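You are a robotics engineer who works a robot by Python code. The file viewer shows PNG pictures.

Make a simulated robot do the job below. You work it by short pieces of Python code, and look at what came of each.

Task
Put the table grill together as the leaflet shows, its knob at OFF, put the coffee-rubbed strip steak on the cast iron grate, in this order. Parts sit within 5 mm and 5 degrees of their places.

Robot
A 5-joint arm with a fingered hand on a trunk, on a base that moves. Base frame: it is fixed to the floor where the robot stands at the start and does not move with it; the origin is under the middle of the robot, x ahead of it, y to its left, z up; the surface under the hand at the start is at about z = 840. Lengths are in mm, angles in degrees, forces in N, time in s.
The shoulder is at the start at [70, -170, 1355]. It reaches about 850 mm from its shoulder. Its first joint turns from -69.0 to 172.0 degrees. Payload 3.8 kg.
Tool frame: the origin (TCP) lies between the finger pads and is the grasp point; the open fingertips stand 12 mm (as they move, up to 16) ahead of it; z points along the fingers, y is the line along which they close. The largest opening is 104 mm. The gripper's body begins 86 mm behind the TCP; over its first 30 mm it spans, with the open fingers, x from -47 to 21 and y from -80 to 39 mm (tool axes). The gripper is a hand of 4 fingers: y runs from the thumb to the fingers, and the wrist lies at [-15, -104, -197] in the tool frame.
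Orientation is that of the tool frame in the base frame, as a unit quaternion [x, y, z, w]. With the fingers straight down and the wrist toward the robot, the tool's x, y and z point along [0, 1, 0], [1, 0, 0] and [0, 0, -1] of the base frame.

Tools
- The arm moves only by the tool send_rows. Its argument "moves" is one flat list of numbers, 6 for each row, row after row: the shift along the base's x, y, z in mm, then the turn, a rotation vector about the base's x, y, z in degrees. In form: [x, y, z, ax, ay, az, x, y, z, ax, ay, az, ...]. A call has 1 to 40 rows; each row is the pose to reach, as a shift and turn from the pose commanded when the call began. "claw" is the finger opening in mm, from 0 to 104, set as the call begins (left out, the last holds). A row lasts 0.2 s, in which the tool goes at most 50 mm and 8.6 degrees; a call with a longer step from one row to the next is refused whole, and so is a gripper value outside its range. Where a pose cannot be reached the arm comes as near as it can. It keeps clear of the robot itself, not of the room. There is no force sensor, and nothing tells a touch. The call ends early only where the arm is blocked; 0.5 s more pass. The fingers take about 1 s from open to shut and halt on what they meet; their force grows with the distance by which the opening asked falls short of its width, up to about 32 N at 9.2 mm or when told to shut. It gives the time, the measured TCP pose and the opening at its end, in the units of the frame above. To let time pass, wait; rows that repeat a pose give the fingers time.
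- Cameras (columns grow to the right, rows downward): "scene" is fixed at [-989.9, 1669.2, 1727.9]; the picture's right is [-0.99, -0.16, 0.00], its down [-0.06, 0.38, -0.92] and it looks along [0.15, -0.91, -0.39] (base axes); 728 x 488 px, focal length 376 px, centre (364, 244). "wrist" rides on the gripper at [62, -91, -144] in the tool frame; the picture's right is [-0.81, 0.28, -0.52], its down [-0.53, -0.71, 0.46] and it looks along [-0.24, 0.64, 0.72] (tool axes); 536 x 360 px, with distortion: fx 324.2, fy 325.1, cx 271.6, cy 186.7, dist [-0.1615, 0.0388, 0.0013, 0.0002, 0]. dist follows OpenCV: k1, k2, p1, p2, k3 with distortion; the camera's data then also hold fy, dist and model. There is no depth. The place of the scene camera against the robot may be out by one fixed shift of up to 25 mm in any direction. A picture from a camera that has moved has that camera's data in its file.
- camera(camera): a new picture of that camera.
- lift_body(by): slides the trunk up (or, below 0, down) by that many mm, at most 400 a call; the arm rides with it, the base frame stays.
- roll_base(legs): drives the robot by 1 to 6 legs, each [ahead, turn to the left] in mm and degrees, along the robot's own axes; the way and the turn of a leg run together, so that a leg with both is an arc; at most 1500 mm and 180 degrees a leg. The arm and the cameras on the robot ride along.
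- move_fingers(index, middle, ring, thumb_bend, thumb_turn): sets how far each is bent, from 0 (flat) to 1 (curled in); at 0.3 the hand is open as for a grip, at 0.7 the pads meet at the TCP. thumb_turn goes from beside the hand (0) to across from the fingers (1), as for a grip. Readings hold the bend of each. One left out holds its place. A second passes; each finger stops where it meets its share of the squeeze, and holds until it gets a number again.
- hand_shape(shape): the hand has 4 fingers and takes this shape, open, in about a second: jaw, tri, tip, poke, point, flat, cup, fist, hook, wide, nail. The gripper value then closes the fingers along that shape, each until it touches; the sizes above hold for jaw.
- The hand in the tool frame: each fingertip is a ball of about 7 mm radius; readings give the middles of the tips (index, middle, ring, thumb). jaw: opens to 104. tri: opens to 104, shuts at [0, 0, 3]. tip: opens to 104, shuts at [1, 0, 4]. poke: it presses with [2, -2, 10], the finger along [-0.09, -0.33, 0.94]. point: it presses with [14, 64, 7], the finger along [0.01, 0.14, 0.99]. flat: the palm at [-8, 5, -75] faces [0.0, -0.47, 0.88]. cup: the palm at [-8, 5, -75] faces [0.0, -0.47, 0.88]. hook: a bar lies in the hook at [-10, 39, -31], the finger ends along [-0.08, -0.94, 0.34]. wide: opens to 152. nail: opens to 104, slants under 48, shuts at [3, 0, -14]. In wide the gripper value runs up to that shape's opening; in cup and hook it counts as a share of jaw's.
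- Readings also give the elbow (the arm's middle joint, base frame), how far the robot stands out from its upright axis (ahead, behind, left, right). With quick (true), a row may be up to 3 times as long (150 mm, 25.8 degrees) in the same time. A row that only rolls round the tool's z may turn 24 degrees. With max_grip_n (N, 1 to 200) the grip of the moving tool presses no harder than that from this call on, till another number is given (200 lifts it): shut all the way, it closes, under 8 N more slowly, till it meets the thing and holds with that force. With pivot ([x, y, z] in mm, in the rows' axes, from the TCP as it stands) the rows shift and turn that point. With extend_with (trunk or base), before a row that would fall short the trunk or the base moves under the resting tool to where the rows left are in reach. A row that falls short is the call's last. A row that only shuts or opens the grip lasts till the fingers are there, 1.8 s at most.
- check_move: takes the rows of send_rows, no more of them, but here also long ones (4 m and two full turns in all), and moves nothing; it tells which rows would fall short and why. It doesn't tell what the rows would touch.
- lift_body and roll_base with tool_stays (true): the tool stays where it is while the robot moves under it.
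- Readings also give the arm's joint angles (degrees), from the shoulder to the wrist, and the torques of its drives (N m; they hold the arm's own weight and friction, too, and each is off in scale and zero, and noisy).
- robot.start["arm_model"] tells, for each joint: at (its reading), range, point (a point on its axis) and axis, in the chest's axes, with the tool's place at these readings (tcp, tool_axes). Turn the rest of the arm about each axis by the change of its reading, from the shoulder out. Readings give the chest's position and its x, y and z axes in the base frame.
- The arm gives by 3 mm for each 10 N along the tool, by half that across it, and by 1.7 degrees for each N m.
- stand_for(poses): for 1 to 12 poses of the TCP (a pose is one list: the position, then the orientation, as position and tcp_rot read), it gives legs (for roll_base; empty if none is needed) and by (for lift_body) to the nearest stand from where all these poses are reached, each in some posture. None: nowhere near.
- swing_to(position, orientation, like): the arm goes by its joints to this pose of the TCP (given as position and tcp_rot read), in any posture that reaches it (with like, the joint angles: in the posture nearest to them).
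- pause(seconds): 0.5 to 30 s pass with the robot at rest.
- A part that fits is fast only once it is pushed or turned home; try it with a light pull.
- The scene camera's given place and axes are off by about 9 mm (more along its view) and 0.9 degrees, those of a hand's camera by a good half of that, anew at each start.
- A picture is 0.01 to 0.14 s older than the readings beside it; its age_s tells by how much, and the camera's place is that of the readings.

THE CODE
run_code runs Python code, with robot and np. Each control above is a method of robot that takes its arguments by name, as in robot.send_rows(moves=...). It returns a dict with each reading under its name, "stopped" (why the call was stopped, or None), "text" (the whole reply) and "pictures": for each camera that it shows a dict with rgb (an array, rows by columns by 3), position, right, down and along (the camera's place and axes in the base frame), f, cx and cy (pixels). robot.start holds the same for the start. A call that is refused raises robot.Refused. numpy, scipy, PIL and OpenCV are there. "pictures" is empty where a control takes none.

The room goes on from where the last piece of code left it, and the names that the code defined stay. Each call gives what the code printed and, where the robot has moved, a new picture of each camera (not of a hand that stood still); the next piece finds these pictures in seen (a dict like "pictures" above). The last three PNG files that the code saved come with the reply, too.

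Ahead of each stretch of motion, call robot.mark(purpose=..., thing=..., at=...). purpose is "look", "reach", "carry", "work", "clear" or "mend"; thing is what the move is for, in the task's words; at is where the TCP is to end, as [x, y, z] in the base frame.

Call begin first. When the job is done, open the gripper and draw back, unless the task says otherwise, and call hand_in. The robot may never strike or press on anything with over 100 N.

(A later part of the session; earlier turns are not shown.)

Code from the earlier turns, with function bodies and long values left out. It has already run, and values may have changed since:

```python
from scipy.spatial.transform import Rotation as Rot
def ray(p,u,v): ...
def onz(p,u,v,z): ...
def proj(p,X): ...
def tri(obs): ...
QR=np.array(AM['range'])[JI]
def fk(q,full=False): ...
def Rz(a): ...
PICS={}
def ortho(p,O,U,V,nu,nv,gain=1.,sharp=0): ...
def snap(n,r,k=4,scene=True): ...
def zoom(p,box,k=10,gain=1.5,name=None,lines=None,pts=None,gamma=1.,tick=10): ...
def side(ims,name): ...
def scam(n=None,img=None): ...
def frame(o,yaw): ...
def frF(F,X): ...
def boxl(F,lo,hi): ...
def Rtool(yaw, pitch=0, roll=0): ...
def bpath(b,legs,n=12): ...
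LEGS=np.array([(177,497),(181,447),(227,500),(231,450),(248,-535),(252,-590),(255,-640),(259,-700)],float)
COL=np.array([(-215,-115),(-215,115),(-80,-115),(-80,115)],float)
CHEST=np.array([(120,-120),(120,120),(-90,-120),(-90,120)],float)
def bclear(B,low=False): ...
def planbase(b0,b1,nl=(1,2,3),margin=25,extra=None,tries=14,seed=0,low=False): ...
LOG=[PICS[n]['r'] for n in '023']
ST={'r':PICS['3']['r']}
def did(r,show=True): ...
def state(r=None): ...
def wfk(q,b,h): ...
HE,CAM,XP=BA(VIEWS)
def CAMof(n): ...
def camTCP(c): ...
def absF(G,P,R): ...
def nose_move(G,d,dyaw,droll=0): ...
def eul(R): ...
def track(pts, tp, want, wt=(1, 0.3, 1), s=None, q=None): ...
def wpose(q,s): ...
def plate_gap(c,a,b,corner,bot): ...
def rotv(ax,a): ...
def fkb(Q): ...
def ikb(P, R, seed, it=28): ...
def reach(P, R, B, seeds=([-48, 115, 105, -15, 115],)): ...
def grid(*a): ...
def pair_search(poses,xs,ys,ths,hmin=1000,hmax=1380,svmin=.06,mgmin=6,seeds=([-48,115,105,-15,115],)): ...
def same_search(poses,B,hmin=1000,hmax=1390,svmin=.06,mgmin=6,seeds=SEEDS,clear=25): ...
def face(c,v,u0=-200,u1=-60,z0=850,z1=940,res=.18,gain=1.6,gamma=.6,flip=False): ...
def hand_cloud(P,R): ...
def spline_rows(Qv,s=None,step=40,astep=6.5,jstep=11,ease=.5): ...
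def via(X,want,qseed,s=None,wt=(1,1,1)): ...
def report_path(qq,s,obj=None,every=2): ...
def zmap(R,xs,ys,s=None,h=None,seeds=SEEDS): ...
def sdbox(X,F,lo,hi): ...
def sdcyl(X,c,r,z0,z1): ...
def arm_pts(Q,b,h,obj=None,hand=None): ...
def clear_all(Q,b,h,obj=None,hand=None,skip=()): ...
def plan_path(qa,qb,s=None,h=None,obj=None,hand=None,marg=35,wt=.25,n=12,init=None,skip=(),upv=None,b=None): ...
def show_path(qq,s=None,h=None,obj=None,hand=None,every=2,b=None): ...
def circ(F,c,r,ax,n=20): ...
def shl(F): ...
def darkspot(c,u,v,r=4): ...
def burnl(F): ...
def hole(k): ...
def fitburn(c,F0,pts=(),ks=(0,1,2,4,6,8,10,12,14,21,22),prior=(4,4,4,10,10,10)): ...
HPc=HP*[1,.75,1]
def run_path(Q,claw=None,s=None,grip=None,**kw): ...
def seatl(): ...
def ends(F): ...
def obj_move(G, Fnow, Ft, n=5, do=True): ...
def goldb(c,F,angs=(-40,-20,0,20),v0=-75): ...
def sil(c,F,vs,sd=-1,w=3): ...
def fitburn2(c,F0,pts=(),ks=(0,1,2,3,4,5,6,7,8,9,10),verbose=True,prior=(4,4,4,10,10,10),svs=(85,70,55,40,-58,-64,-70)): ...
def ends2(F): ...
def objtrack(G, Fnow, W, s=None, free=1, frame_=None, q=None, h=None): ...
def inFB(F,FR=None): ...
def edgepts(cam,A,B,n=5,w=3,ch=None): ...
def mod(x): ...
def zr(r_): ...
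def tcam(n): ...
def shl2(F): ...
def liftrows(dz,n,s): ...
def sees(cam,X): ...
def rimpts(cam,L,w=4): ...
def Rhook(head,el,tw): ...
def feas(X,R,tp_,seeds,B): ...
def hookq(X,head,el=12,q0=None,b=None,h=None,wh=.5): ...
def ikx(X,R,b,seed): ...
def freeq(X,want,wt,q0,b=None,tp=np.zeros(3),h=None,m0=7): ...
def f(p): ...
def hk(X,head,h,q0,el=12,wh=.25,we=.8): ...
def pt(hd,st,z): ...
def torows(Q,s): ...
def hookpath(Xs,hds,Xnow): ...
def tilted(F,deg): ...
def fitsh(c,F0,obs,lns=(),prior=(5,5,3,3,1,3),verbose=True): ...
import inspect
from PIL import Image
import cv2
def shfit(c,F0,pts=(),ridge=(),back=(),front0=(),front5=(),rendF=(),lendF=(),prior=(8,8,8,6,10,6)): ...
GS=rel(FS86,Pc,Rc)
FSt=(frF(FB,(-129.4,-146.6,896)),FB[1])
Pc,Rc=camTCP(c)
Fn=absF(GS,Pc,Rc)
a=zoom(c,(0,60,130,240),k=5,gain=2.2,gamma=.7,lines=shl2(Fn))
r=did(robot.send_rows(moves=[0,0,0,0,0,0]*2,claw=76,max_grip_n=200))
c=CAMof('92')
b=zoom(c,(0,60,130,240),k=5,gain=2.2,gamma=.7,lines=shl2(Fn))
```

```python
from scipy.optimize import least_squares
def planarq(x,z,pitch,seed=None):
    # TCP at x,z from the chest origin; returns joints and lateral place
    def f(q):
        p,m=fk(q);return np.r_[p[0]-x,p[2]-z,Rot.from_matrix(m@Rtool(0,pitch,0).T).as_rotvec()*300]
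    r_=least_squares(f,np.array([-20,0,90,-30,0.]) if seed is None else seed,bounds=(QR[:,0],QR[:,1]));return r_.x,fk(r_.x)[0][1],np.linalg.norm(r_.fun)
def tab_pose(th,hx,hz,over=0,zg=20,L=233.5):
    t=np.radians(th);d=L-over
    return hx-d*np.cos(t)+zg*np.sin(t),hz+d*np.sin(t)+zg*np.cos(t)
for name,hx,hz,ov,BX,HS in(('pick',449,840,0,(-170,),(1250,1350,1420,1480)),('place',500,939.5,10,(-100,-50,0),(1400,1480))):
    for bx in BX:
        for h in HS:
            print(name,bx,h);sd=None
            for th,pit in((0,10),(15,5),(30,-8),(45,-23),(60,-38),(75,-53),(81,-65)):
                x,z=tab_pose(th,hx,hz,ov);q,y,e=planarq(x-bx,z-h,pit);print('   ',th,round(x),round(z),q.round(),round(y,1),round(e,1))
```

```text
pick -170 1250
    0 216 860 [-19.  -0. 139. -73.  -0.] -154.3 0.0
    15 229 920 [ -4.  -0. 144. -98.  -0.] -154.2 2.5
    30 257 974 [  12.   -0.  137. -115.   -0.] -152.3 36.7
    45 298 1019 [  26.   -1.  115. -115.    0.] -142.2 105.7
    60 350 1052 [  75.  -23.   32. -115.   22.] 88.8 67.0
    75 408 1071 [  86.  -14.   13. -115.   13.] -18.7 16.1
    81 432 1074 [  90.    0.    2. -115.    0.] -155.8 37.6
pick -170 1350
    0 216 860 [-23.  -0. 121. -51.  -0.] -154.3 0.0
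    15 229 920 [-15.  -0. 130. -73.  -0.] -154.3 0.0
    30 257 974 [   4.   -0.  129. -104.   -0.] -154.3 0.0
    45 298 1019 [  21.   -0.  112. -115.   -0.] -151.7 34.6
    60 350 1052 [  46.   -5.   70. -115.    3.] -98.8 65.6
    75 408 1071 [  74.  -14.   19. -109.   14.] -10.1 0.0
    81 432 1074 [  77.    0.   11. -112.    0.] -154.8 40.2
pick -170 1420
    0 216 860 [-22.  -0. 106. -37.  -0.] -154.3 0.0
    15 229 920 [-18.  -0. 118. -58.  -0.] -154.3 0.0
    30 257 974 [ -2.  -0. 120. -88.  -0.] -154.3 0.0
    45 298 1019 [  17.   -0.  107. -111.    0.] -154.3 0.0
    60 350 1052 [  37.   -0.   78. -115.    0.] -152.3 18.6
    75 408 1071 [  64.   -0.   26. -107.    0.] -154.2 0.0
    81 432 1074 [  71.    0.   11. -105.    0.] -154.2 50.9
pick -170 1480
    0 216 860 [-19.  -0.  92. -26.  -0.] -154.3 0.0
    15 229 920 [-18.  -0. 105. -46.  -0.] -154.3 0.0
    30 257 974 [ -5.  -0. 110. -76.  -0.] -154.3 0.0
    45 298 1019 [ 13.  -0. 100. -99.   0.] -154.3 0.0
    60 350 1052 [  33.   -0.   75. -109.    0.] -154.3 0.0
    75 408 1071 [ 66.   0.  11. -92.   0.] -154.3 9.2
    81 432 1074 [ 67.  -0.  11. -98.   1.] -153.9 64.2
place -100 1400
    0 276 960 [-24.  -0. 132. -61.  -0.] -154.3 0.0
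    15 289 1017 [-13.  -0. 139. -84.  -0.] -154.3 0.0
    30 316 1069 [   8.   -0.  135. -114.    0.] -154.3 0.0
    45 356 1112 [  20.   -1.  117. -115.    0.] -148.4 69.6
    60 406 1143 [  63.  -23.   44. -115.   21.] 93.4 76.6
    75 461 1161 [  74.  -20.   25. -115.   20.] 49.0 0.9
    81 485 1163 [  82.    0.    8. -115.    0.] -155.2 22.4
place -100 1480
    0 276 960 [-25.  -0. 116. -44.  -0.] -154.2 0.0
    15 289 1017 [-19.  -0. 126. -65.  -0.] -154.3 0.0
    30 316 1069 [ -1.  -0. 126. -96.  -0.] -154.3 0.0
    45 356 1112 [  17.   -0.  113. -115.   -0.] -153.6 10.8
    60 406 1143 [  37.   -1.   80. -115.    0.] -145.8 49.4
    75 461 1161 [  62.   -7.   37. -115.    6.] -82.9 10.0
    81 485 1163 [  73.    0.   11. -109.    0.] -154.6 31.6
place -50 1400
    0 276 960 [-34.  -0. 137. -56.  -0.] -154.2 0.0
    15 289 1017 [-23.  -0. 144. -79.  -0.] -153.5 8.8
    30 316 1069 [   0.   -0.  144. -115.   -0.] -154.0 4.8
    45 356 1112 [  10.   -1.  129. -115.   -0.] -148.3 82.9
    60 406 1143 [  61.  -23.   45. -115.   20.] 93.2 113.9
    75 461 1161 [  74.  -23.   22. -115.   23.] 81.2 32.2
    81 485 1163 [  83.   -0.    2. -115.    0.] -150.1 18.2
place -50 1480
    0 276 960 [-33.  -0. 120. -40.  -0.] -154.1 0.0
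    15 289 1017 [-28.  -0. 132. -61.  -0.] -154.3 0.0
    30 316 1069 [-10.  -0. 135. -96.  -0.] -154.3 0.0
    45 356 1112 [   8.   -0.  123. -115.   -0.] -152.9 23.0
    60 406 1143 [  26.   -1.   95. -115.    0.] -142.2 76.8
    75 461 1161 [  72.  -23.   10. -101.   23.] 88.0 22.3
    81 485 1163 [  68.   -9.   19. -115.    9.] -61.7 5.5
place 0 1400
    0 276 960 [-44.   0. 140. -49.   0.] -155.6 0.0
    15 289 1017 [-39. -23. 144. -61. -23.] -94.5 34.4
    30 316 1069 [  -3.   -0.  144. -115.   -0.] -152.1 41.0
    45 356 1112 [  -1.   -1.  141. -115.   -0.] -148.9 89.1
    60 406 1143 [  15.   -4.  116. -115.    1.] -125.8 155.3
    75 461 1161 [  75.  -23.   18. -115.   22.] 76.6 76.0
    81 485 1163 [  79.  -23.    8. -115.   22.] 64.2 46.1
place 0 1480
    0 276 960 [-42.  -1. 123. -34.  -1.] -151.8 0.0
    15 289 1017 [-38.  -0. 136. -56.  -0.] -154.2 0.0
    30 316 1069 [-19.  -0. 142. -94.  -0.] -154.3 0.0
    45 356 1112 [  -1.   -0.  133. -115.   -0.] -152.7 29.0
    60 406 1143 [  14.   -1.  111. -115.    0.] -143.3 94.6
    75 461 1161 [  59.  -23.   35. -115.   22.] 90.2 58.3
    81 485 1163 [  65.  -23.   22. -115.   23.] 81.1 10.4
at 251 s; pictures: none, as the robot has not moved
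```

```python
for n,p in PICS.items():
    r_=p.get('r')
    if r_ and 'fingertips' in r_: print(n,r_['width'],np.round(r_['fingertips'][0]),np.round(r_['fingertips'][2]),np.round(r_['fingertips'][3]),end=' | ')
print();print(ST['r'].keys());print(ST['r']['text'])
```

```text
0 103.6 [ 6. 58.  3.] [-28.  59.   1.] [ -0. -60.   2.] | 1 103.6 [ 6. 58.  3.] [-28.  59.   1.] [ -0. -60.   2.] | 2 103.6 [ 6. 58.  3.] [-28.  59.   1.] [ -0. -60.   2.] | 3 103.6 [ 6. 58.  3.] [-28.  59.   1.] [ -0. -60.   2.] | 4 103.6 [ 6. 58.  3.] [-28.  59.   1.] [ -0. -60.   2.] | 5 40.3 [ 9. 27.  4.] [-25.  -6. -55.] [ -0. -28.   3.] | 6 40.3 [ 9. 27.  4.] [-25.  -6. -55.] [ -0. -28.   3.] | 7 39.7 [ 9. 27.  4.] [-25.  -6. -55.] [  0. -27.   3.] | 8 24.9 [ 8. 17.  2.] [-25.  -7. -60.] [ -0. -18.   3.] | 9 22.8 [ 8. 19.  3.] [-26.  -5. -66.] [  1. -17.   2.] | 10 22.8 [ 8. 19.  3.] [-26.  -4. -66.] [ -0. -18.   1.] | 11 22.8 [10. 20.  4.] [-26.  -4. -66.] [ -1. -16.   1.] | 12 38.1 [ 9. 27.  4.] [-26.  -6. -57.] [  1. -26.   4.] | 13 24.9 [ 9. 21.  5.] [-26.  -7. -62.] [  0. -21.   2.] | 14 23.8 [ 9. 20.  4.] [-25.  -4. -65.] [ -2. -20.   2.] | 15 23.1 [ 8. 20.  4.] [-25.  -4. -65.] [  3. -22.   3.] | 16 23.1 [10. 19.  5.] [-25.  -4. -65.] [ -8. -20.   2.] | 17 23.1 [10. 20.  4.] [-25.  -4. -65.] [ -1. -21.   2.] | 18 23.6 [ 8. 20.  4.] [-25.  -4. -65.] [  0. -21.   3.] | 19 23.8 [ 8. 20.  4.] [-25.  -4. -65.] [ -1. -21.   3.] | 20 23.6 [ 7. 20.  4.] [-25.  -4. -65.] [ -0. -21.   4.] | 21 23.4 [ 8. 20.  4.] [-25.  -4. -65.] [ -1. -21.   3.] | 22 23.4 [ 8. 20.  4.] [-25.  -4. -65.] [ -1. -21.   3.] | 23 23.4 [ 8. 20.  4.] [-25.  -4. -65.] [ -1. -21.   3.] | 24 23.4 [ 8. 20.  4.] [-25.  -4. -65.] [ -1. -21.   3.] | 25 23.8 [ 9. 20.  4.] [-25.  -4. -65.] [ -2. -22.   2.] | 26 23.8 [ 9. 20.  4.]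 [-25.  -4. -65.] [ -2. -22.   2.] | 27 96.6 [ 9. 59.  3.] [-25.  -6. -56.] [ -0. -60.   1.] | 28 96.4 [ 9. 59.  3.] [-25.  -6. -56.] [ -0. -60.   1.] | 29 96.7 [ 9. 59.  3.] [-25.  -6. -56.] [ -0. -60.   1.] | 30 96.7 [ 9. 59.  3.] [-25.  -6. -56.] [ -0. -60.   1.] | 31 35.6 [ 9. 24.  4.] [-25.  -7. -54.] [ -1. -24.   3.] | 32 35.8 [ 9. 24.  4.] [-25.  -7. -54.] [ -1. -24.   3.] | 33 15.3 [ 9. 16.  4.] [-25.  -7. -60.] [  0. -15.   3.] | 34 14.1 [ 9. 16.  4.] [-25.  -4. -66.] [  4. -15.   2.] | 35 17.2 [ 9. 16.  3.] [-25.  -4. -66.] [ -1. -15.   3.] | 36 15.4 [ 9. 16.  3.] [-25.  -4. -66.] [ -0. -14.   3.] | 37 15.6 [ 9. 16.  3.] [-25.  -4. -66.] [ -0. -14.   3.] | 38 11.2 [8. 8. 1.] [-25.  -4. -66.] [-1. -4. -0.] | 39 7.5 [9. 8. 2.] [-25.  -4. -66.] [-0. -3.  0.] | 40 6.1 [9. 8. 2.] [-25.  -4. -66.] [-0. -2. -1.] | 41 6.1 [9. 8. 2.] [-25.  -4. -66.] [-0. -2. -1.] | 42 5.6 [9. 8. 3.] [-25.  -4. -66.] [-0. -2. -1.] | 43 5.8 [9. 8. 3.] [-25.  -4. -66.] [-0. -2. -1.] | 44 5.0 [9. 8. 3.] [-25.  -4. -66.] [ 1. -2. -1.] | 45 39.4 [ 9. 25.  4.] [-25.  -7. -56.] [ -1. -27.   2.] | 46 17.2 [ 7. 14.  4.] [-26.  -6. -57.] [  0. -16.   3.] | 47 15.1 [ 8. 14.  3.] [-25.  -4. -65.] [  0. -16.   3.] | 48 15.1 [ 8. 14.  3.] [-25.  -4. -65.] [  0. -16.   3.] | 49 15.0 [ 8. 14.  3.] [-25.  -4. -65.] [  0. -16.   3.] | 50 49.2 [ 9. 32.  5.] [-25.  -7. -55.] [ -0. -33.   3.] | 51 65.7 [ 9. 41.  4.] [-25.  -7. -55.] [ -1. -40.   3.] | 52 65.7 [ 9. 41.  4.] [-25.  -7. -55.] [ -1. -40.   3.] | 53 56.4 [ 9. 36.  4.] [-25.  -7. -55.] [  0. -40.   3.] | 54 50.8 [ 9. 30.  4.] [-25.  -6. -60.] [ -0. -37.   3.] | 55 32.6 [ 9. 23.  4.] [-25.  -7. -56.] [  0. -24.   3.] | 56 67.2 [-0. 37.  0.] [-25.  -6. -56.] [  2. -40.   1.] | 57 65.6 [ 0. 41. -1.] [-25.  -7. -54.] [  0. -42.  -1.] | 58 66.2 [ 0. 39.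  1.] [-25.  -7. -54.] [ -1. -41.  -1.] | 59 40.7 [  2.  26. -14.] [-25.  -7. -54.] [  2. -27. -15.] | 60 59.0 [ 0. 37. -5.] [-25.  -7. -54.] [  1. -38.  -6.] | 61 50.8 [  0.  31. -13.] [-25.  -7. -59.] [  0. -34. -11.] | 62 32.0 [  2.  24. -15.] [-25.  -7. -55.] [  2. -22. -15.] | 63 63.6 [ 9. 39.  4.] [-25.  -7. -55.] [ -0. -39.   3.] | 64 50.9 [10. 30.  4.] [-25.  -7. -59.] [ -0. -37.   3.] | 65 46.5 [ 9. 28.  4.] [-25.  -7. -59.] [ -0. -34.   3.] | 66 50.7 [ 4. -2. -2.] [-25.  -7. -55.] [ -8. -66.  -2.] | 67 61.7 [5. 0. 0.] [-25.  -7. -55.] [  2. -77.  -6.] | 68 45.9 [7. 5. 2.] [-25.  -7. -55.] [  2. -56.   1.] | 69 100.0 [ 1. 55.  4.] [-25.  -7. -55.] [ -0. -60.   2.] | 70 50.7 [-0. 33.  4.] [-25.  -7. -55.] [  1. -32.   3.] | 71 50.7 [-0. 33.  4.] [-25.  -7. -55.] [  1. -32.   3.] | 72 27.6 [-1. 20.  4.] [-25.  -8. -59.] [ -1. -24.   3.] | 73 26.0 [ 0. 20.  4.] [-26.  -4. -66.] [  1. -24.   3.] | 74 41.2 [ 0. 29.  3.] [-26.  -7. -56.] [  1. -28.   2.] | 75 47.7 [ 6.  0. -3.] [-27.  -5. -43.] [ 21. -61.   1.] | 76 50.4 [  4. -18. -23.] [-26.  -7. -30.] [ 52. -59.  -9.] | 77 85.8 [  5.  -6. -58.] [-27.   6.   1.] [ 98. -40. -54.] | 78 86.4 [  5.  -5. -58.] [-27.   6.   1.] [ 98. -40. -54.] | 79 86.4 [  5.  -5. -58.] [-27.   6.   1.] [ 98. -40. -54.] | 80 86.4 [  5.  -5. -58.] [-28.   9.  -1.] [ 98. -40. -54.] | 81 86.4 [  5.  -5. -58.] [-25.  15.  -0.] [ 98. -40. -54.] | 82 86.4 [  5.  -5. -58.] [-25.  15.  -0.] [ 98. -40. -54.] | 83 70.6 [ 8. 42.  4.] [-25.  -7. -55.] [  0. -44.   3.] | 84 70.6 [ 8. 42.  4.] [-25.  -7. -55.] [  0. -44.   3.] | 85 50.8 [ 9. 27.  4.] [-24.  -7. -62.] [  0. -39.   3.] | 86 49.8 [ 9. 28.  4.] [-25.  -4. -66.] [  0. -38.   3.] | 87 49.5 [ 9. 28.  4.] [-26.  -4. -66.] [  1. -38.   3.] | 88 49.5 [ 9. 28.  4.] [-26.  -4. -66.] [  1. -38.   3.]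 | 89 49.5 [ 9. 28.  4.] [-26.  -4. -66.] [  1. -38.   3.] | 90 49.9 [ 9. 28.  4.] [-26.  -4. -66.] [  1. -38.   3.] | 91 49.7 [ 9. 30.  4.] [-26.  -4. -66.] [  1. -38.   3.] | 92 74.7 [ 9. 45.  5.] [-25.  -7. -56.] [ -0. -45.   3.] | 
dict_keys(['stopped', 'text', 'time_s', 'position', 'tcp_rot', 'width', 'shape', 'bend', 'fingertips', 'joint angles', 'joint torques', 'elbow', "joints allow a turn about the tool's z of", 'trunk travel left (down, up)', 'robot x, y, heading', 'stands out', 'chest position', 'chest axes', 'pictures'])
time_s: 251.2
position: [376.4, -3.0, 899.9]
tcp_rot: [0.711, 0.703, 0.023, -0.007]
width: 74.7
shape: tri
bend: [0.41, 0.41, 0.95, 0.42, 0.99]
fingertips: [[9.1, 45.1, 4.7], [-9.3, 45.0, 4.2], [-25.3, -6.8, -55.6], [-0.4, -45.3, 3.2]]
joint angles: [-34.3, 48.9, 0.0, 126.8, 0.0, -81.1, 94.2]
joint torques: [-0.09, 9.16, 0.1, 4.86, -0.02, 0.04, 0.05]
elbow: [234.3, -302.5, 1152.2]
joints allow a turn about the tool's z of: [10.0, -20.0]
trunk travel left (down, up): [-805.0, 135.0]
robot x, y, heading: [-119.8, -61.6, 60.2]
stands out: [343.0, 272.0, 309.0, 505.0]
chest position: [-119.1, -63.1, 1352.3]
chest axes: [[0.4987, 0.8668, 0.0], [-0.8668, 0.4987, 0.0002], [0.0002, -0.0002, 1.0]]
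at 251 s; pictures: none, as the robot has not moved
```

```python
def fingerview(n,x=14,res=.25):
    c_=tcam(n);a=ortho(c_,np.array([x,-70,-100.]),np.array([0,res,0]),np.array([0,0,res]),int(160/res),int(125/res),1.,.8).astype(float)
    a=np.clip(255*(a/255)**.7*1.6,0,255).astype(np.uint8).copy()
    for y in range(-60,90,20):
        cv2.putText(a,str(y),(int((y+70)/res)-8,12),0,.4,(255,255,0))
        for z in range(-80,25,20): cv2.drawMarker(a,(int((y+70)/res),int((z+100)/res)),(0,255,255),cv2.MARKER_CROSS,6,1)
    for z in range(-80,25,20): cv2.putText(a,str(z),(2,int((z+100)/res)+4),0,.4,(255,255,0))
    for t in PICS[n]['r']['fingertips']: cv2.drawMarker(a,(int((t[1]+70)/res),int((t[2]+100)/res)),(0,255,0),cv2.MARKER_CROSS,9,1)
    return a
side([fingerview('92'),fingerview('31')],'a.png');side([fingerview('46'),fingerview('42')],'b.png')
side([zoom(tcam('46'),(200,110,380,330),k=4,gain=1.8,gamma=.7),zoom(tcam('42'),(200,110,380,330),k=4,gain=1.8,gamma=.7)],'c.png')
```

```text
at 251 s; pictures: a.png, b.png, c.png
```

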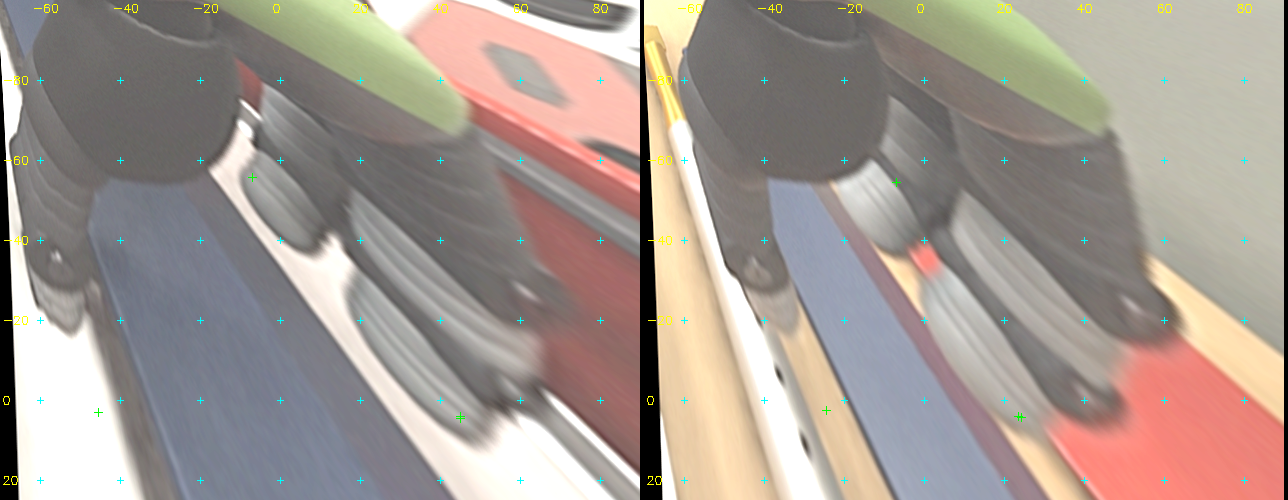

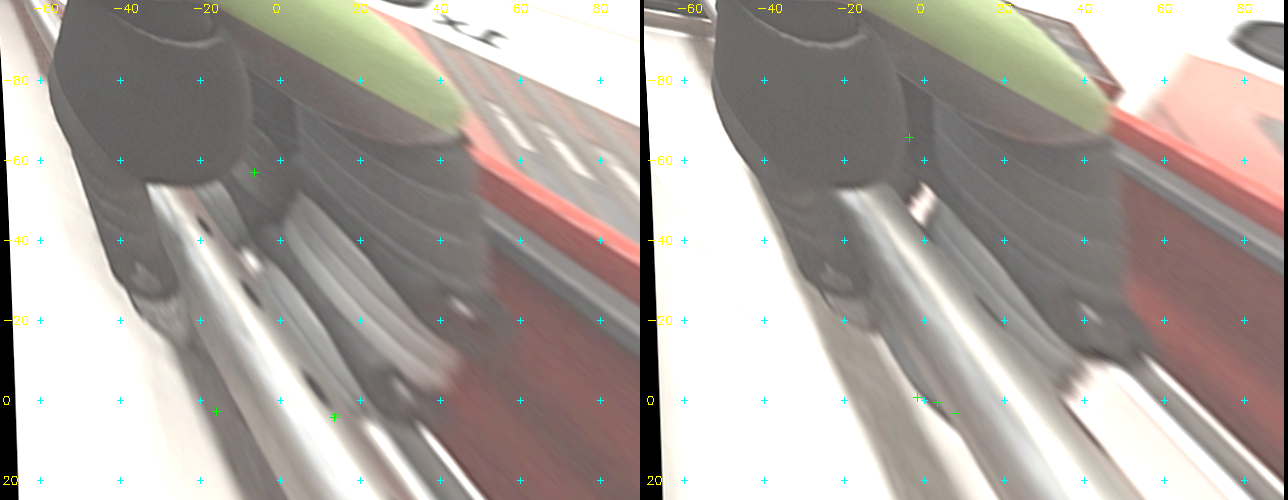

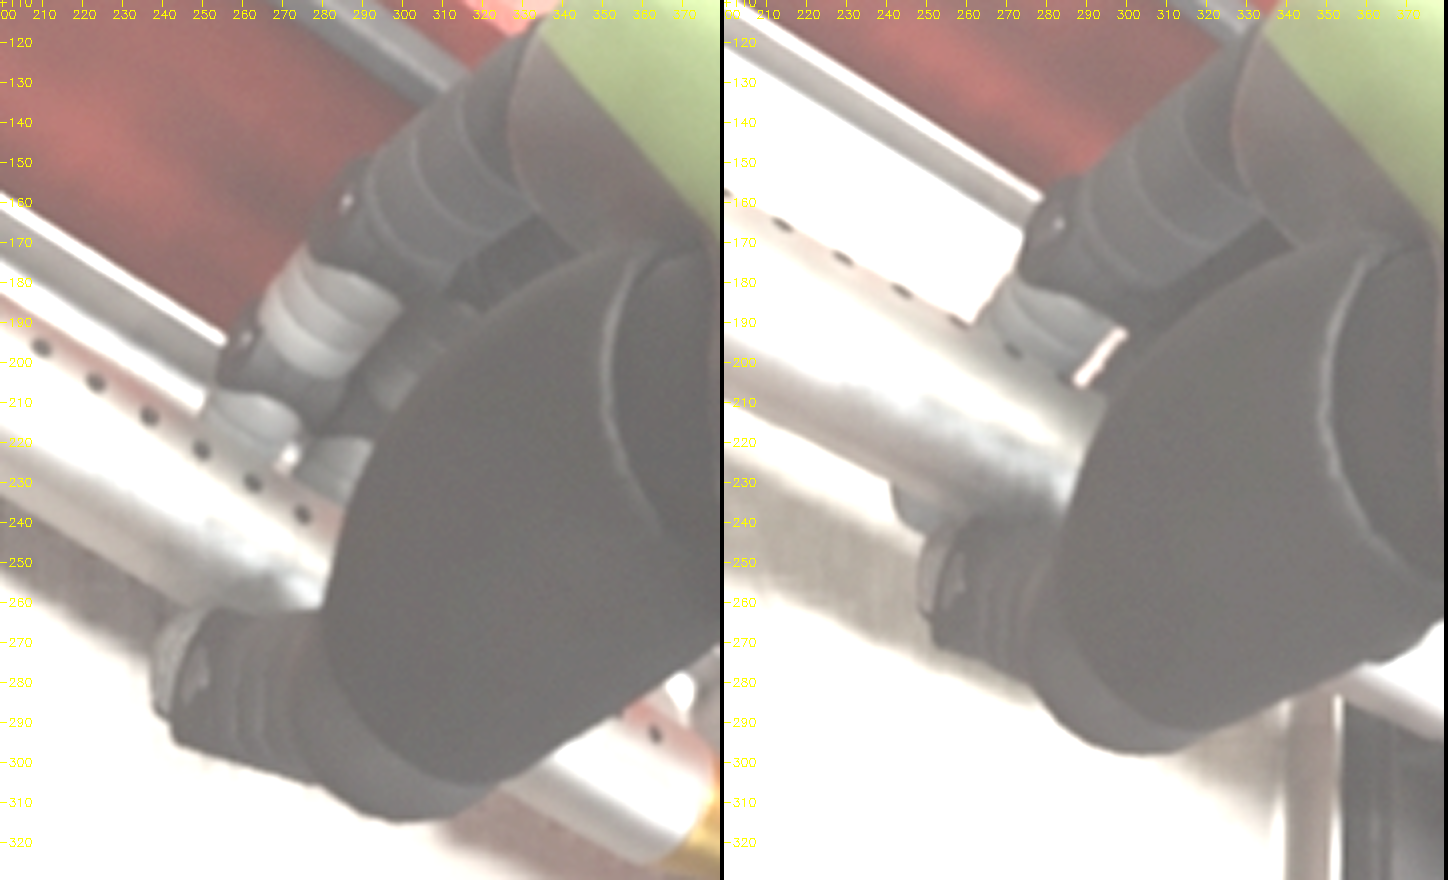

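```python
so=np.array([l['stands out'] for l in LOG if 'stands out' in l]);print(so.min(0))
FG=frame((330.5,330.0,840),8.3)
tab=frF(FG,(-114.5,0,0));print(tab)
b1=np.r_[(tab+Rz(8.3)@np.array([-415,154.3,0]))[:2],8.3];print(b1,bclear(b1[None]))
s=state();pb=planbase(s['b'],b1,nl=(2,3),margin=40);print(pb)
pb2=planbase(s['b'],b1,nl=(2,),margin=40);print(pb2)
for L in (pb[1],pb2[1]):
    B=bpath(s['b'],L,5);print(np.c_[B,bclear(B),np.array([wfk(s['q'],b_,1482)[0] for b_ in B])].round())
sc=scam('88');zoom(sc,(70,250,190,315),k=10,gain=2,name='a.png',lines=boxl(FG,(-119,-136.5,0),(119,136.5,8))+boxl(FG,(-119,-22,8),(-110,22,35))+boxl(FG,(110,-22,8),(119,22,35)));
```

```text
[272. 272. 309. 480.]
[217.2  313.47 840.  ]
[-215.73  406.25    8.3 ] [83.82]
(np.float64(5.16781411463723), array([[189.67,  53.42],
       [341.99, -24.48],
       [-66.78, -80.73]]))
(np.float64(5.5069384041667755), array([[ 490.32,   87.09],
       [  49.56, -138.88]]))
[[-103.  -29.   71.  203.  372.  122. 1029.]
 [ -94.    8.   81.  171.  345.  244. 1029.]
 [ -92.   46.   92.  149.  296.  359. 1029.]
 [ -97.   83.  103.  117.  226.  463. 1029.]
 [-109.  119.  114.   93.  138.  552. 1029.]
 [-133.  183.  109.   95.  150.  594. 1029.]
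 [-152.  249.  104.   73.  165.  634. 1029.]
 [-166.  316.   99.   56.  183.  672. 1029.]
 [-173.  384.   94.   45.  205.  709. 1029.]
 [-175.  452.   89.   40.  229.  744. 1029.]
 [-177.  439.   73.   43.  292.  607. 1029.]
 [-183.  427.   57.   49.  315.  458. 1029.]
 [-192.  417.   41.   59.  295.  308. 1029.]
 [-203.  410.   24.   71.  234.  170. 1029.]
 [-216.  406.    8.   84.  137.   54. 1029.]]
[[ -84.   28.   78.  166.  371.  233. 1029.]
 [ -77.  125.   95.   97.  295.  457. 1029.]
 [-100.  220.  112.   46.  156.  648. 1029.]
 [-151.  304.  130.   46.  -35.  789. 1029.]
 [-224.  369.  147.   97. -258.  866. 1029.]
 [-231.  376.  119.  103.  -29.  832. 1029.]
 [-233.  385.   92.  104.  157.  695. 1029.]
 [-231.  395.   64.  100.  259.  487. 1029.]
 [-225.  403.   36.   93.  252.  256. 1029.]
 [-216.  406.    8.   84.  137.   54. 1029.]]
at 251 s; pictures: a.png
```

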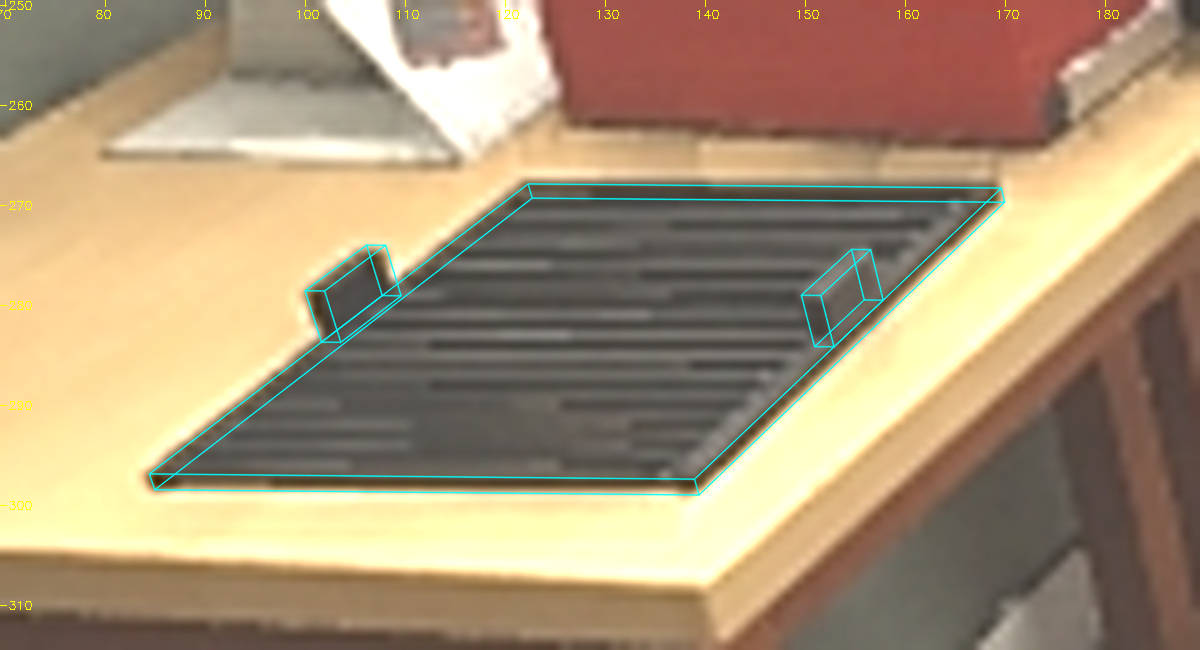

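```python
def grl(F): return boxl(F,(-119,-136.5,0),(119,136.5,8))+boxl(F,(-119,-22,8),(-110,22,35))+boxl(F,(110,-22,8),(119,22,35))
def viewsim(P,R,lines,bg='31'):
    c_=tcam(bg);return zoom(c_,(0,0,536,360),k=1,gain=1.2,lines=[(np.array(L)-P)@R for L in lines],tick=100)
ims=[]
for du,dz,pit in((-60,90,5),(-70,70,10),(-50,60,10),(-80,100,0)):
    P=frF(FG,(-114.5+du,0,20+dz));ims.append(viewsim(P,Rtool(8.3,pit),grl(FG)));print(planarq(415+du,P[2]-1482,pit))
Image.fromarray(np.vstack([np.hstack(ims[:2]),np.hstack(ims[2:])])).save('a.png')
```

```text
(array([-25.6 ,  -0.02, 116.41, -48.81,  -0.02]), np.float64(-154.26658008371712), np.float64(1.903620382808063e-12))
(array([-29.15,  -0.04, 111.95, -35.8 ,  -0.03]), np.float64(-154.1972886850682), np.float64(3.370341817282447e-13))
(array([-25.44,  -0.03, 107.91, -35.46,  -0.02]), np.float64(-154.22965873839817), np.float64(4.117524663410317e-13))
(array([-26.36,  -0.02, 120.84, -57.47,  -0.01]), np.float64(-154.2834339935108), np.float64(7.155294715169437e-12))
at 251 s; pictures: a.png
```

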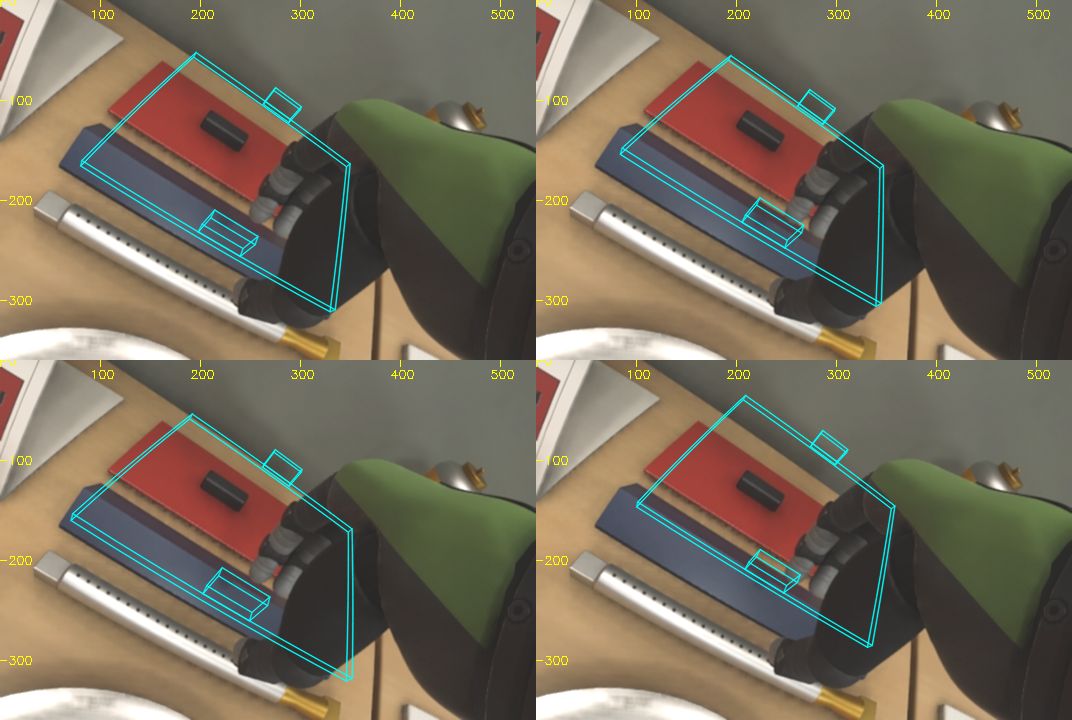

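```python
s=state()
r=did(robot.lift_body(by=1480-s['h']))
snap('93',r);c=CAMof('93');zoom(c,(0,0,536,360),k=2,gain=1.6,name='a.png',lines=shl2(FSt),tick=50)
s=state();qpre,_,e=planarq(415-55,972-s['h'],10);print(qpre,e)
Q,cost=plan_path(s['q'],qpre,s,hand=HPc,wt=.05,n=6);show_path(Q,s,hand=HPc,every=1)
def legs3(b0,b1,d1):
    f=lambda x:(bpath(b0,[[d1,x[0]],[x[1],0],[0,x[2]]],1)[-1]-b1)
    x=least_squares(f,[40,300,-90]).x;return [[d1,x[0]],[x[1],0],[0,x[2]]]
L=legs3(s['b'],b1,100);B=bpath(s['b'],L,4);print(L);print(np.c_[B,bclear(B),np.array([wfk(qpre,b_,1482)[0] for b_ in B])].round())
```

```text
None t 253.2 P [376.7, -1.7, 1025.8] w 74.7 q [-33.8, 48.6, 126.6, -81.4, 93.7] base [-119.8, -61.6, 60.2] h 1481.2 ypr [-0.8, 1.5, 2.2]
[-27.66  -0.03 119.88 -45.22  -0.03] 2.53077676199332e-13
0 [-33.8  48.6 126.6 -81.4  93.7] [ 377.53   -1.65 1027.91] [-0.72  1.51  2.18] {'table': 149, 'body': 78}
1 [-32.13  41.18 127.42 -75.73  78.34] [ 341.52   30.04 1015.88] [11.38 -1.44  3.1 ] {'table': 136, 'body': 65}
2 [-30.84  33.19 127.62 -69.95  62.95] [ 306.5    60.69 1006.23] [22.93 -2.09  4.75] {'table': 125, 'body': 54, 'chest': 141}
3 [-29.89  24.77 127.15 -64.06  47.5 ] [273.29  90.29 998.2 ] [33.51 -0.62  6.06] {'table': 118, 'body': 47, 'chest': 118}
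4 [-29.18  16.14 125.86 -58.03  31.93] [242.82 118.82 990.75] [42.94  2.41  6.16] {'table': 108, 'body': 38, 'chest': 98}
5 [-28.52   7.68 123.51 -51.78  16.14] [216.2  146.3  982.44] [51.52  6.22  4.34] {'table': 98, 'body': 34, 'chest': 83}
6 [-27.66  -0.03 119.88 -45.22  -0.03] [194.64 172.89 972.  ] [60.08 10.    0.  ] {'table': 87, 'body': 36, 'chest': 77}
[[100, np.float64(46.21341547273271)], [np.float64(387.3793549122341), 0], [0, np.float64(-97.9922859464121)]]
[[-108.  -39.   72.  207.  151.  254.  973.]
 [-103.  -15.   83.  178.   93.  324.  973.]
 [-102.   10.   95.  156.   21.  381.  973.]
 [-107.   34.  106.  119.  -60.  423.  973.]
 [-134.  127.  106.  134.  -87.  516.  973.]
 [-161.  220.  106.   96. -114.  609.  973.]
 [-189.  313.  106.   78. -142.  702.  973.]
 [-216.  406.  106.   84. -169.  795.  973.]
 [-216.  406.   82.   84.  -12.  741.  973.]
 [-216.  406.   57.   84.  109.  626.  973.]
 [-216.  406.   33.   84.  170.  472.  973.]
 [-216.  406.    8.   84.  163.  306.  973.]]
at 253 s; pictures: scene, wrist, a.png
```

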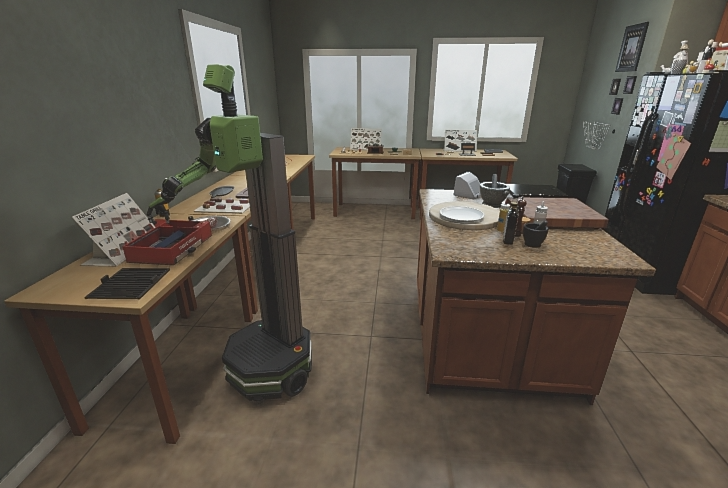

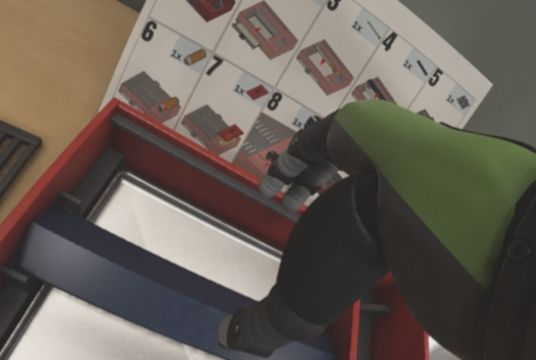

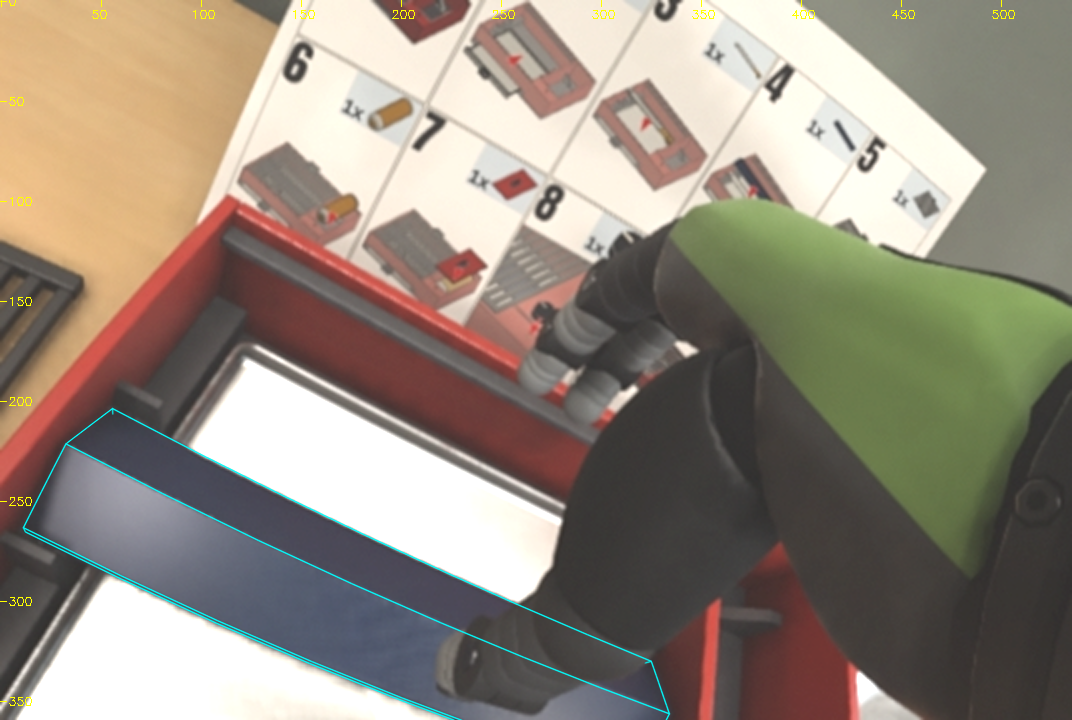

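```python
robot.mark(purpose='reach',thing='cast iron grate',at=[217,313.5,858])
r=run_path(Q,claw=40,s=s,astep=7.5)
r=did(robot.roll_base(legs=[[float(a),float(b)] for a,b in L]));r=did(robot.pause(seconds=.5))
snap('94',r);c=CAMof('94');zoom(c,(0,0,536,360),k=2,gain=1.6,name='a.png',lines=grl(FG),tick=50);zoom(c,(60,40,360,300),k=4,gain=2.2,gamma=.8,name='b.png',tick=20);
```

```text
None t 255.9 P [195.0, 170.5, 971.3] w 38.7 q [-27.8, 0.2, 120.1, -45.4, 0.4] base [-119.8, -61.6, 60.2] h 1481.1 ypr [59.9, 10.0, 0.1]
11 rows; joint miss [-0.14  0.23  0.22 -0.18  0.43] tips [[8.5, 27.0, 4.0], [-9.9, 27.4, 3.3], [-25.4, -6.4, -55.4], [-0.1, -28.8, 3.2]]
None t 264.5 P [158.3, 304.4, 972.1] w 38.7 q [-27.8, 0.0, 120.1, -45.4, 0.3] base [-223.0, 410.6, 7.8] h 1479.9 ypr [7.7, 9.9, 0.2]
None t 265.0 P [158.4, 304.1, 972.1] w 38.7 q [-27.8, 0.0, 120.1, -45.4, 0.3] base [-222.9, 410.6, 7.7] h 1479.9 ypr [7.7, 9.9, 0.2]
at 265 s; pictures: scene, wrist, a.png, b.png
```

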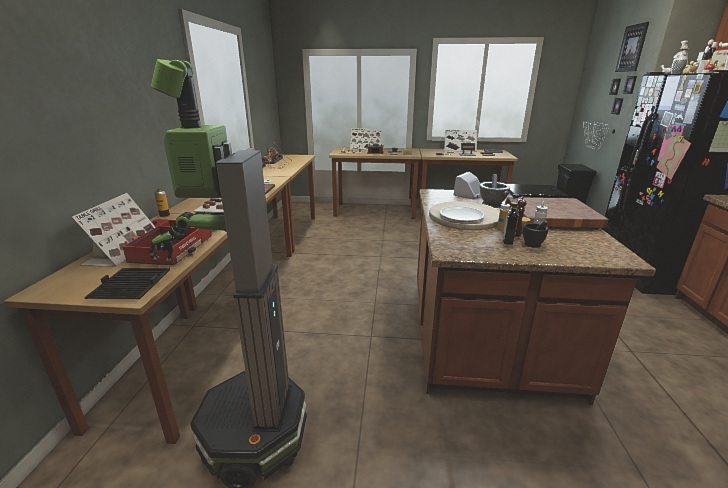

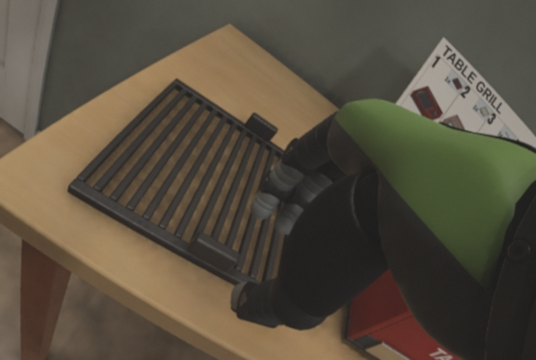

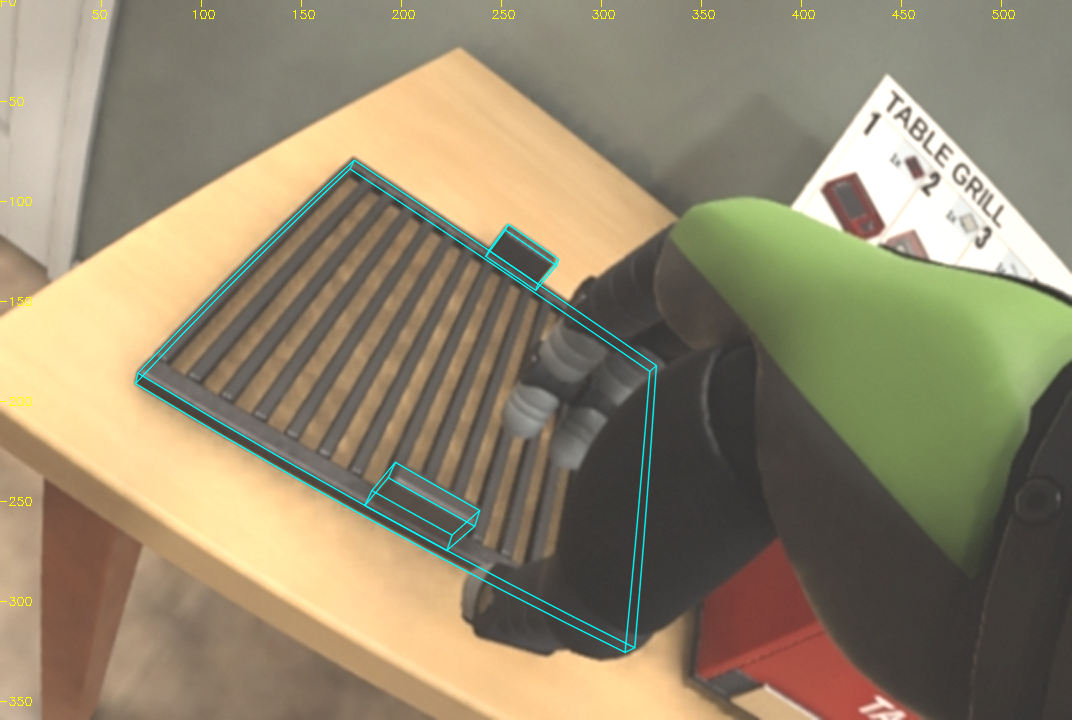

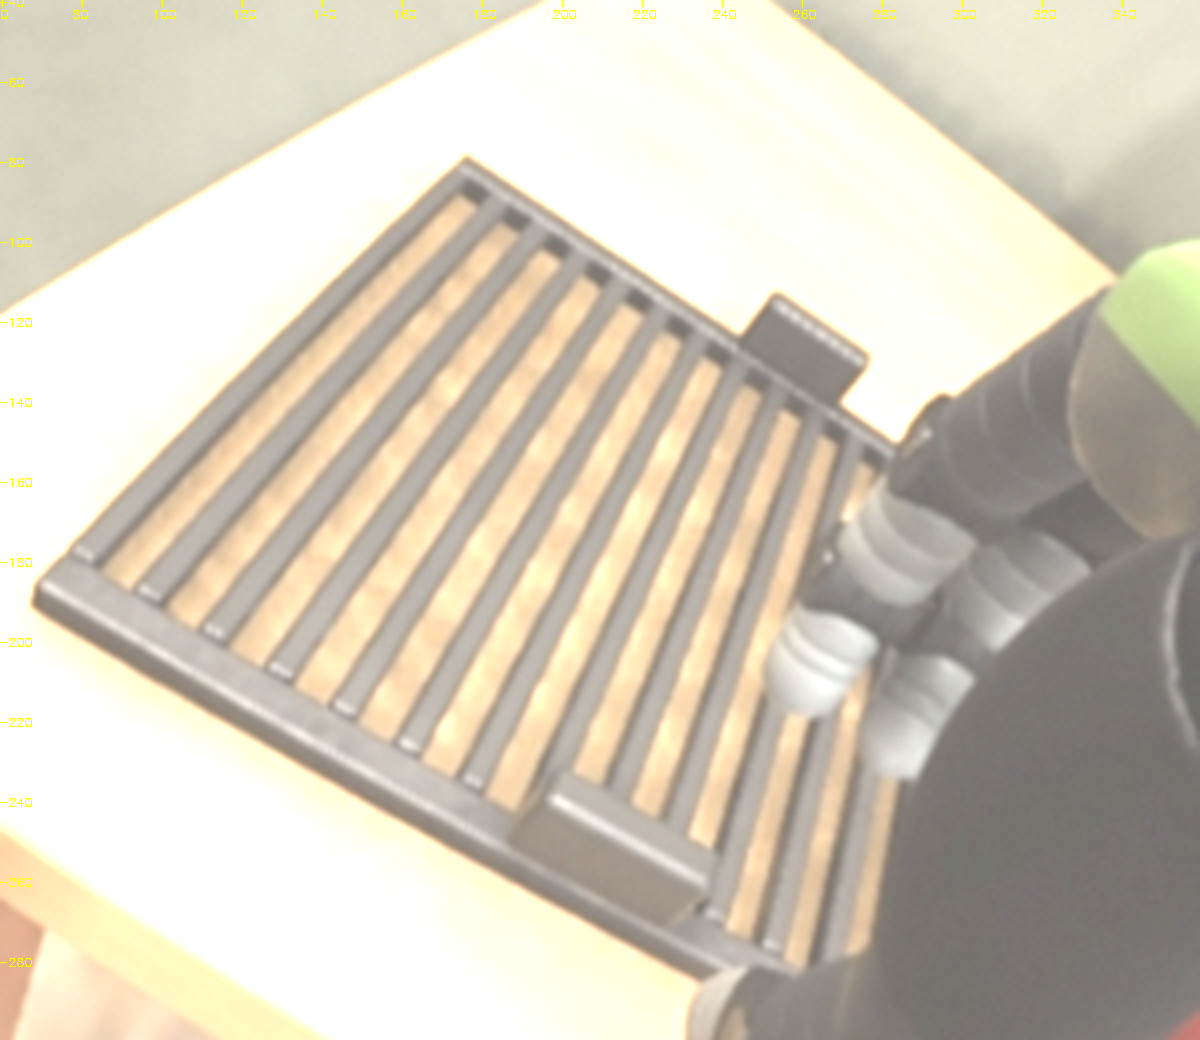

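```python
a=zoom(c,(175,220,250,290),k=10,gain=3,gamma=.9);b=zoom(c,(60,170,100,205),k=10,gain=2.2);d=zoom(c,(160,70,200,100),k=10,gain=2.2);e=zoom(c,(235,105,285,150),k=10,gain=2.6)
side([a,np.vstack([b,d])],'a.png');Image.fromarray(e).save('b.png')
```

```text
at 265 s; pictures: a.png, b.png
```

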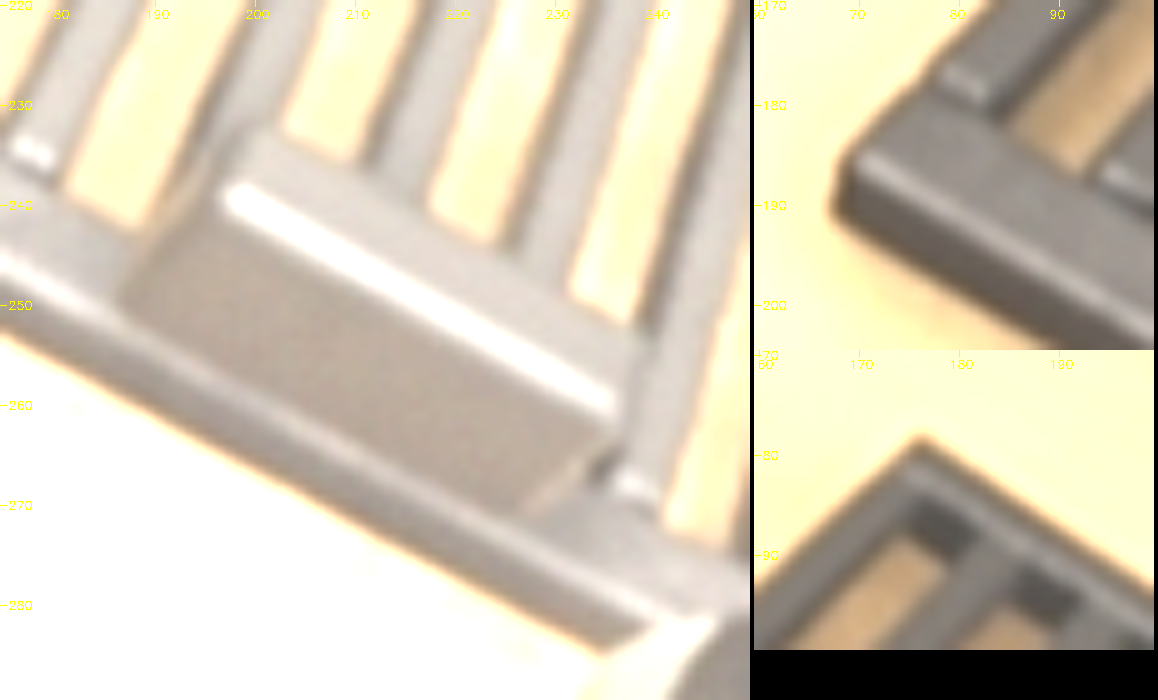

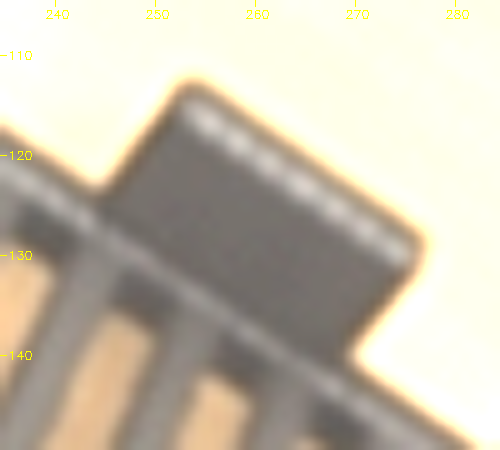

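```python
def gmodel(p):
    D,W,T,ins,th,H=p
    return dict(FLt=(-D,W,8),FLb=(-D,W,0),BLt=(D,W,8),BRt=(D,-W,8),nTL=(-D+ins,T,H),nTR=(-D+ins,-T,H),nBL=(-D+ins,T,8),nBR=(-D+ins,-T,8),nIL=(-D+ins+th,T,H),nIR=(-D+ins+th,-T,H),fOL=(D-ins,T,H),fOR=(D-ins,-T,H),fIR=(D-ins-th,-T,H),fBL=(D-ins-th,T,8))
obs=[('FLt',68.8,185.2),('FLb',66.8,191.2),('BLt',176.3,77.6),('nTL',195.7,238),('nTR',236.8,261.3),('nBL',185.5,250.3),('nBR',226.2,271.3),('nIL',199.8,231.2),('nIR',239.2,253),('fOL',253.3,111.2),('fOR',277.7,128),('fIR',276,131.5),('fBL',243.8,124.5)]
def f(x,z0):
    F=frame((x[0],x[1],z0),x[2]);M=gmodel(x[3:]);res=[proj(c,frF(F,M[k]))[0]-[u,v] for k,u,v in obs];res=list(np.ravel(res))
    for A,B,u,v in[((-x[3],-100,0),(-x[3],100,0),234.7,284.8),((-x[3],-100,0),(-x[3],100,0),175,252.6),((x[3],-100,8),(x[3],100,8),282,149.5)]:
        o,d=ray(c,u,v);n=np.cross(frF(F,A)-o,frF(F,B)-o);res.append(n@d/np.linalg.norm(n)*c['f'])
    return np.array(res)
for z0 in(838,840,842):
    rr=least_squares(f,[330,330,8.3,119,136.5,22,1,9,35],args=(z0,));print(z0,rr.x,np.abs(rr.fun).max().round(2),frF(frame((rr.x[0],rr.x[1],z0),rr.x[2]),gmodel(rr.x[3:])['BRt']))
print(onz(CAM['88'],40.5,88.3,848),onz(CAM['93'],41.7,138,848),tri([(CAM['88'],40.5,88.3),(CAM['93'],41.7,138)]))
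```

```text
838 [337.1  329.77   8.89 122.47 139.54  21.51   2.07   8.57  32.24] 1.55 [479.65 210.83 846.  ]
840 [334.77 329.91   8.89 121.49 138.46  21.34   2.03   8.51  32.04] 1.55 [476.19 211.88 848.  ]
842 [332.44 330.04   8.89 120.51 137.38  21.17   1.99   8.44  31.84] 1.55 [472.73 212.94 850.  ]
[471.2  213.17 848.  ] [471.03 212.75 848.  ] (array([469.95, 211.95, 849.77]), [[0.1, 0.0], [-0.1, 0.0]])
at 265 s; pictures: none, as the robot has not moved
```

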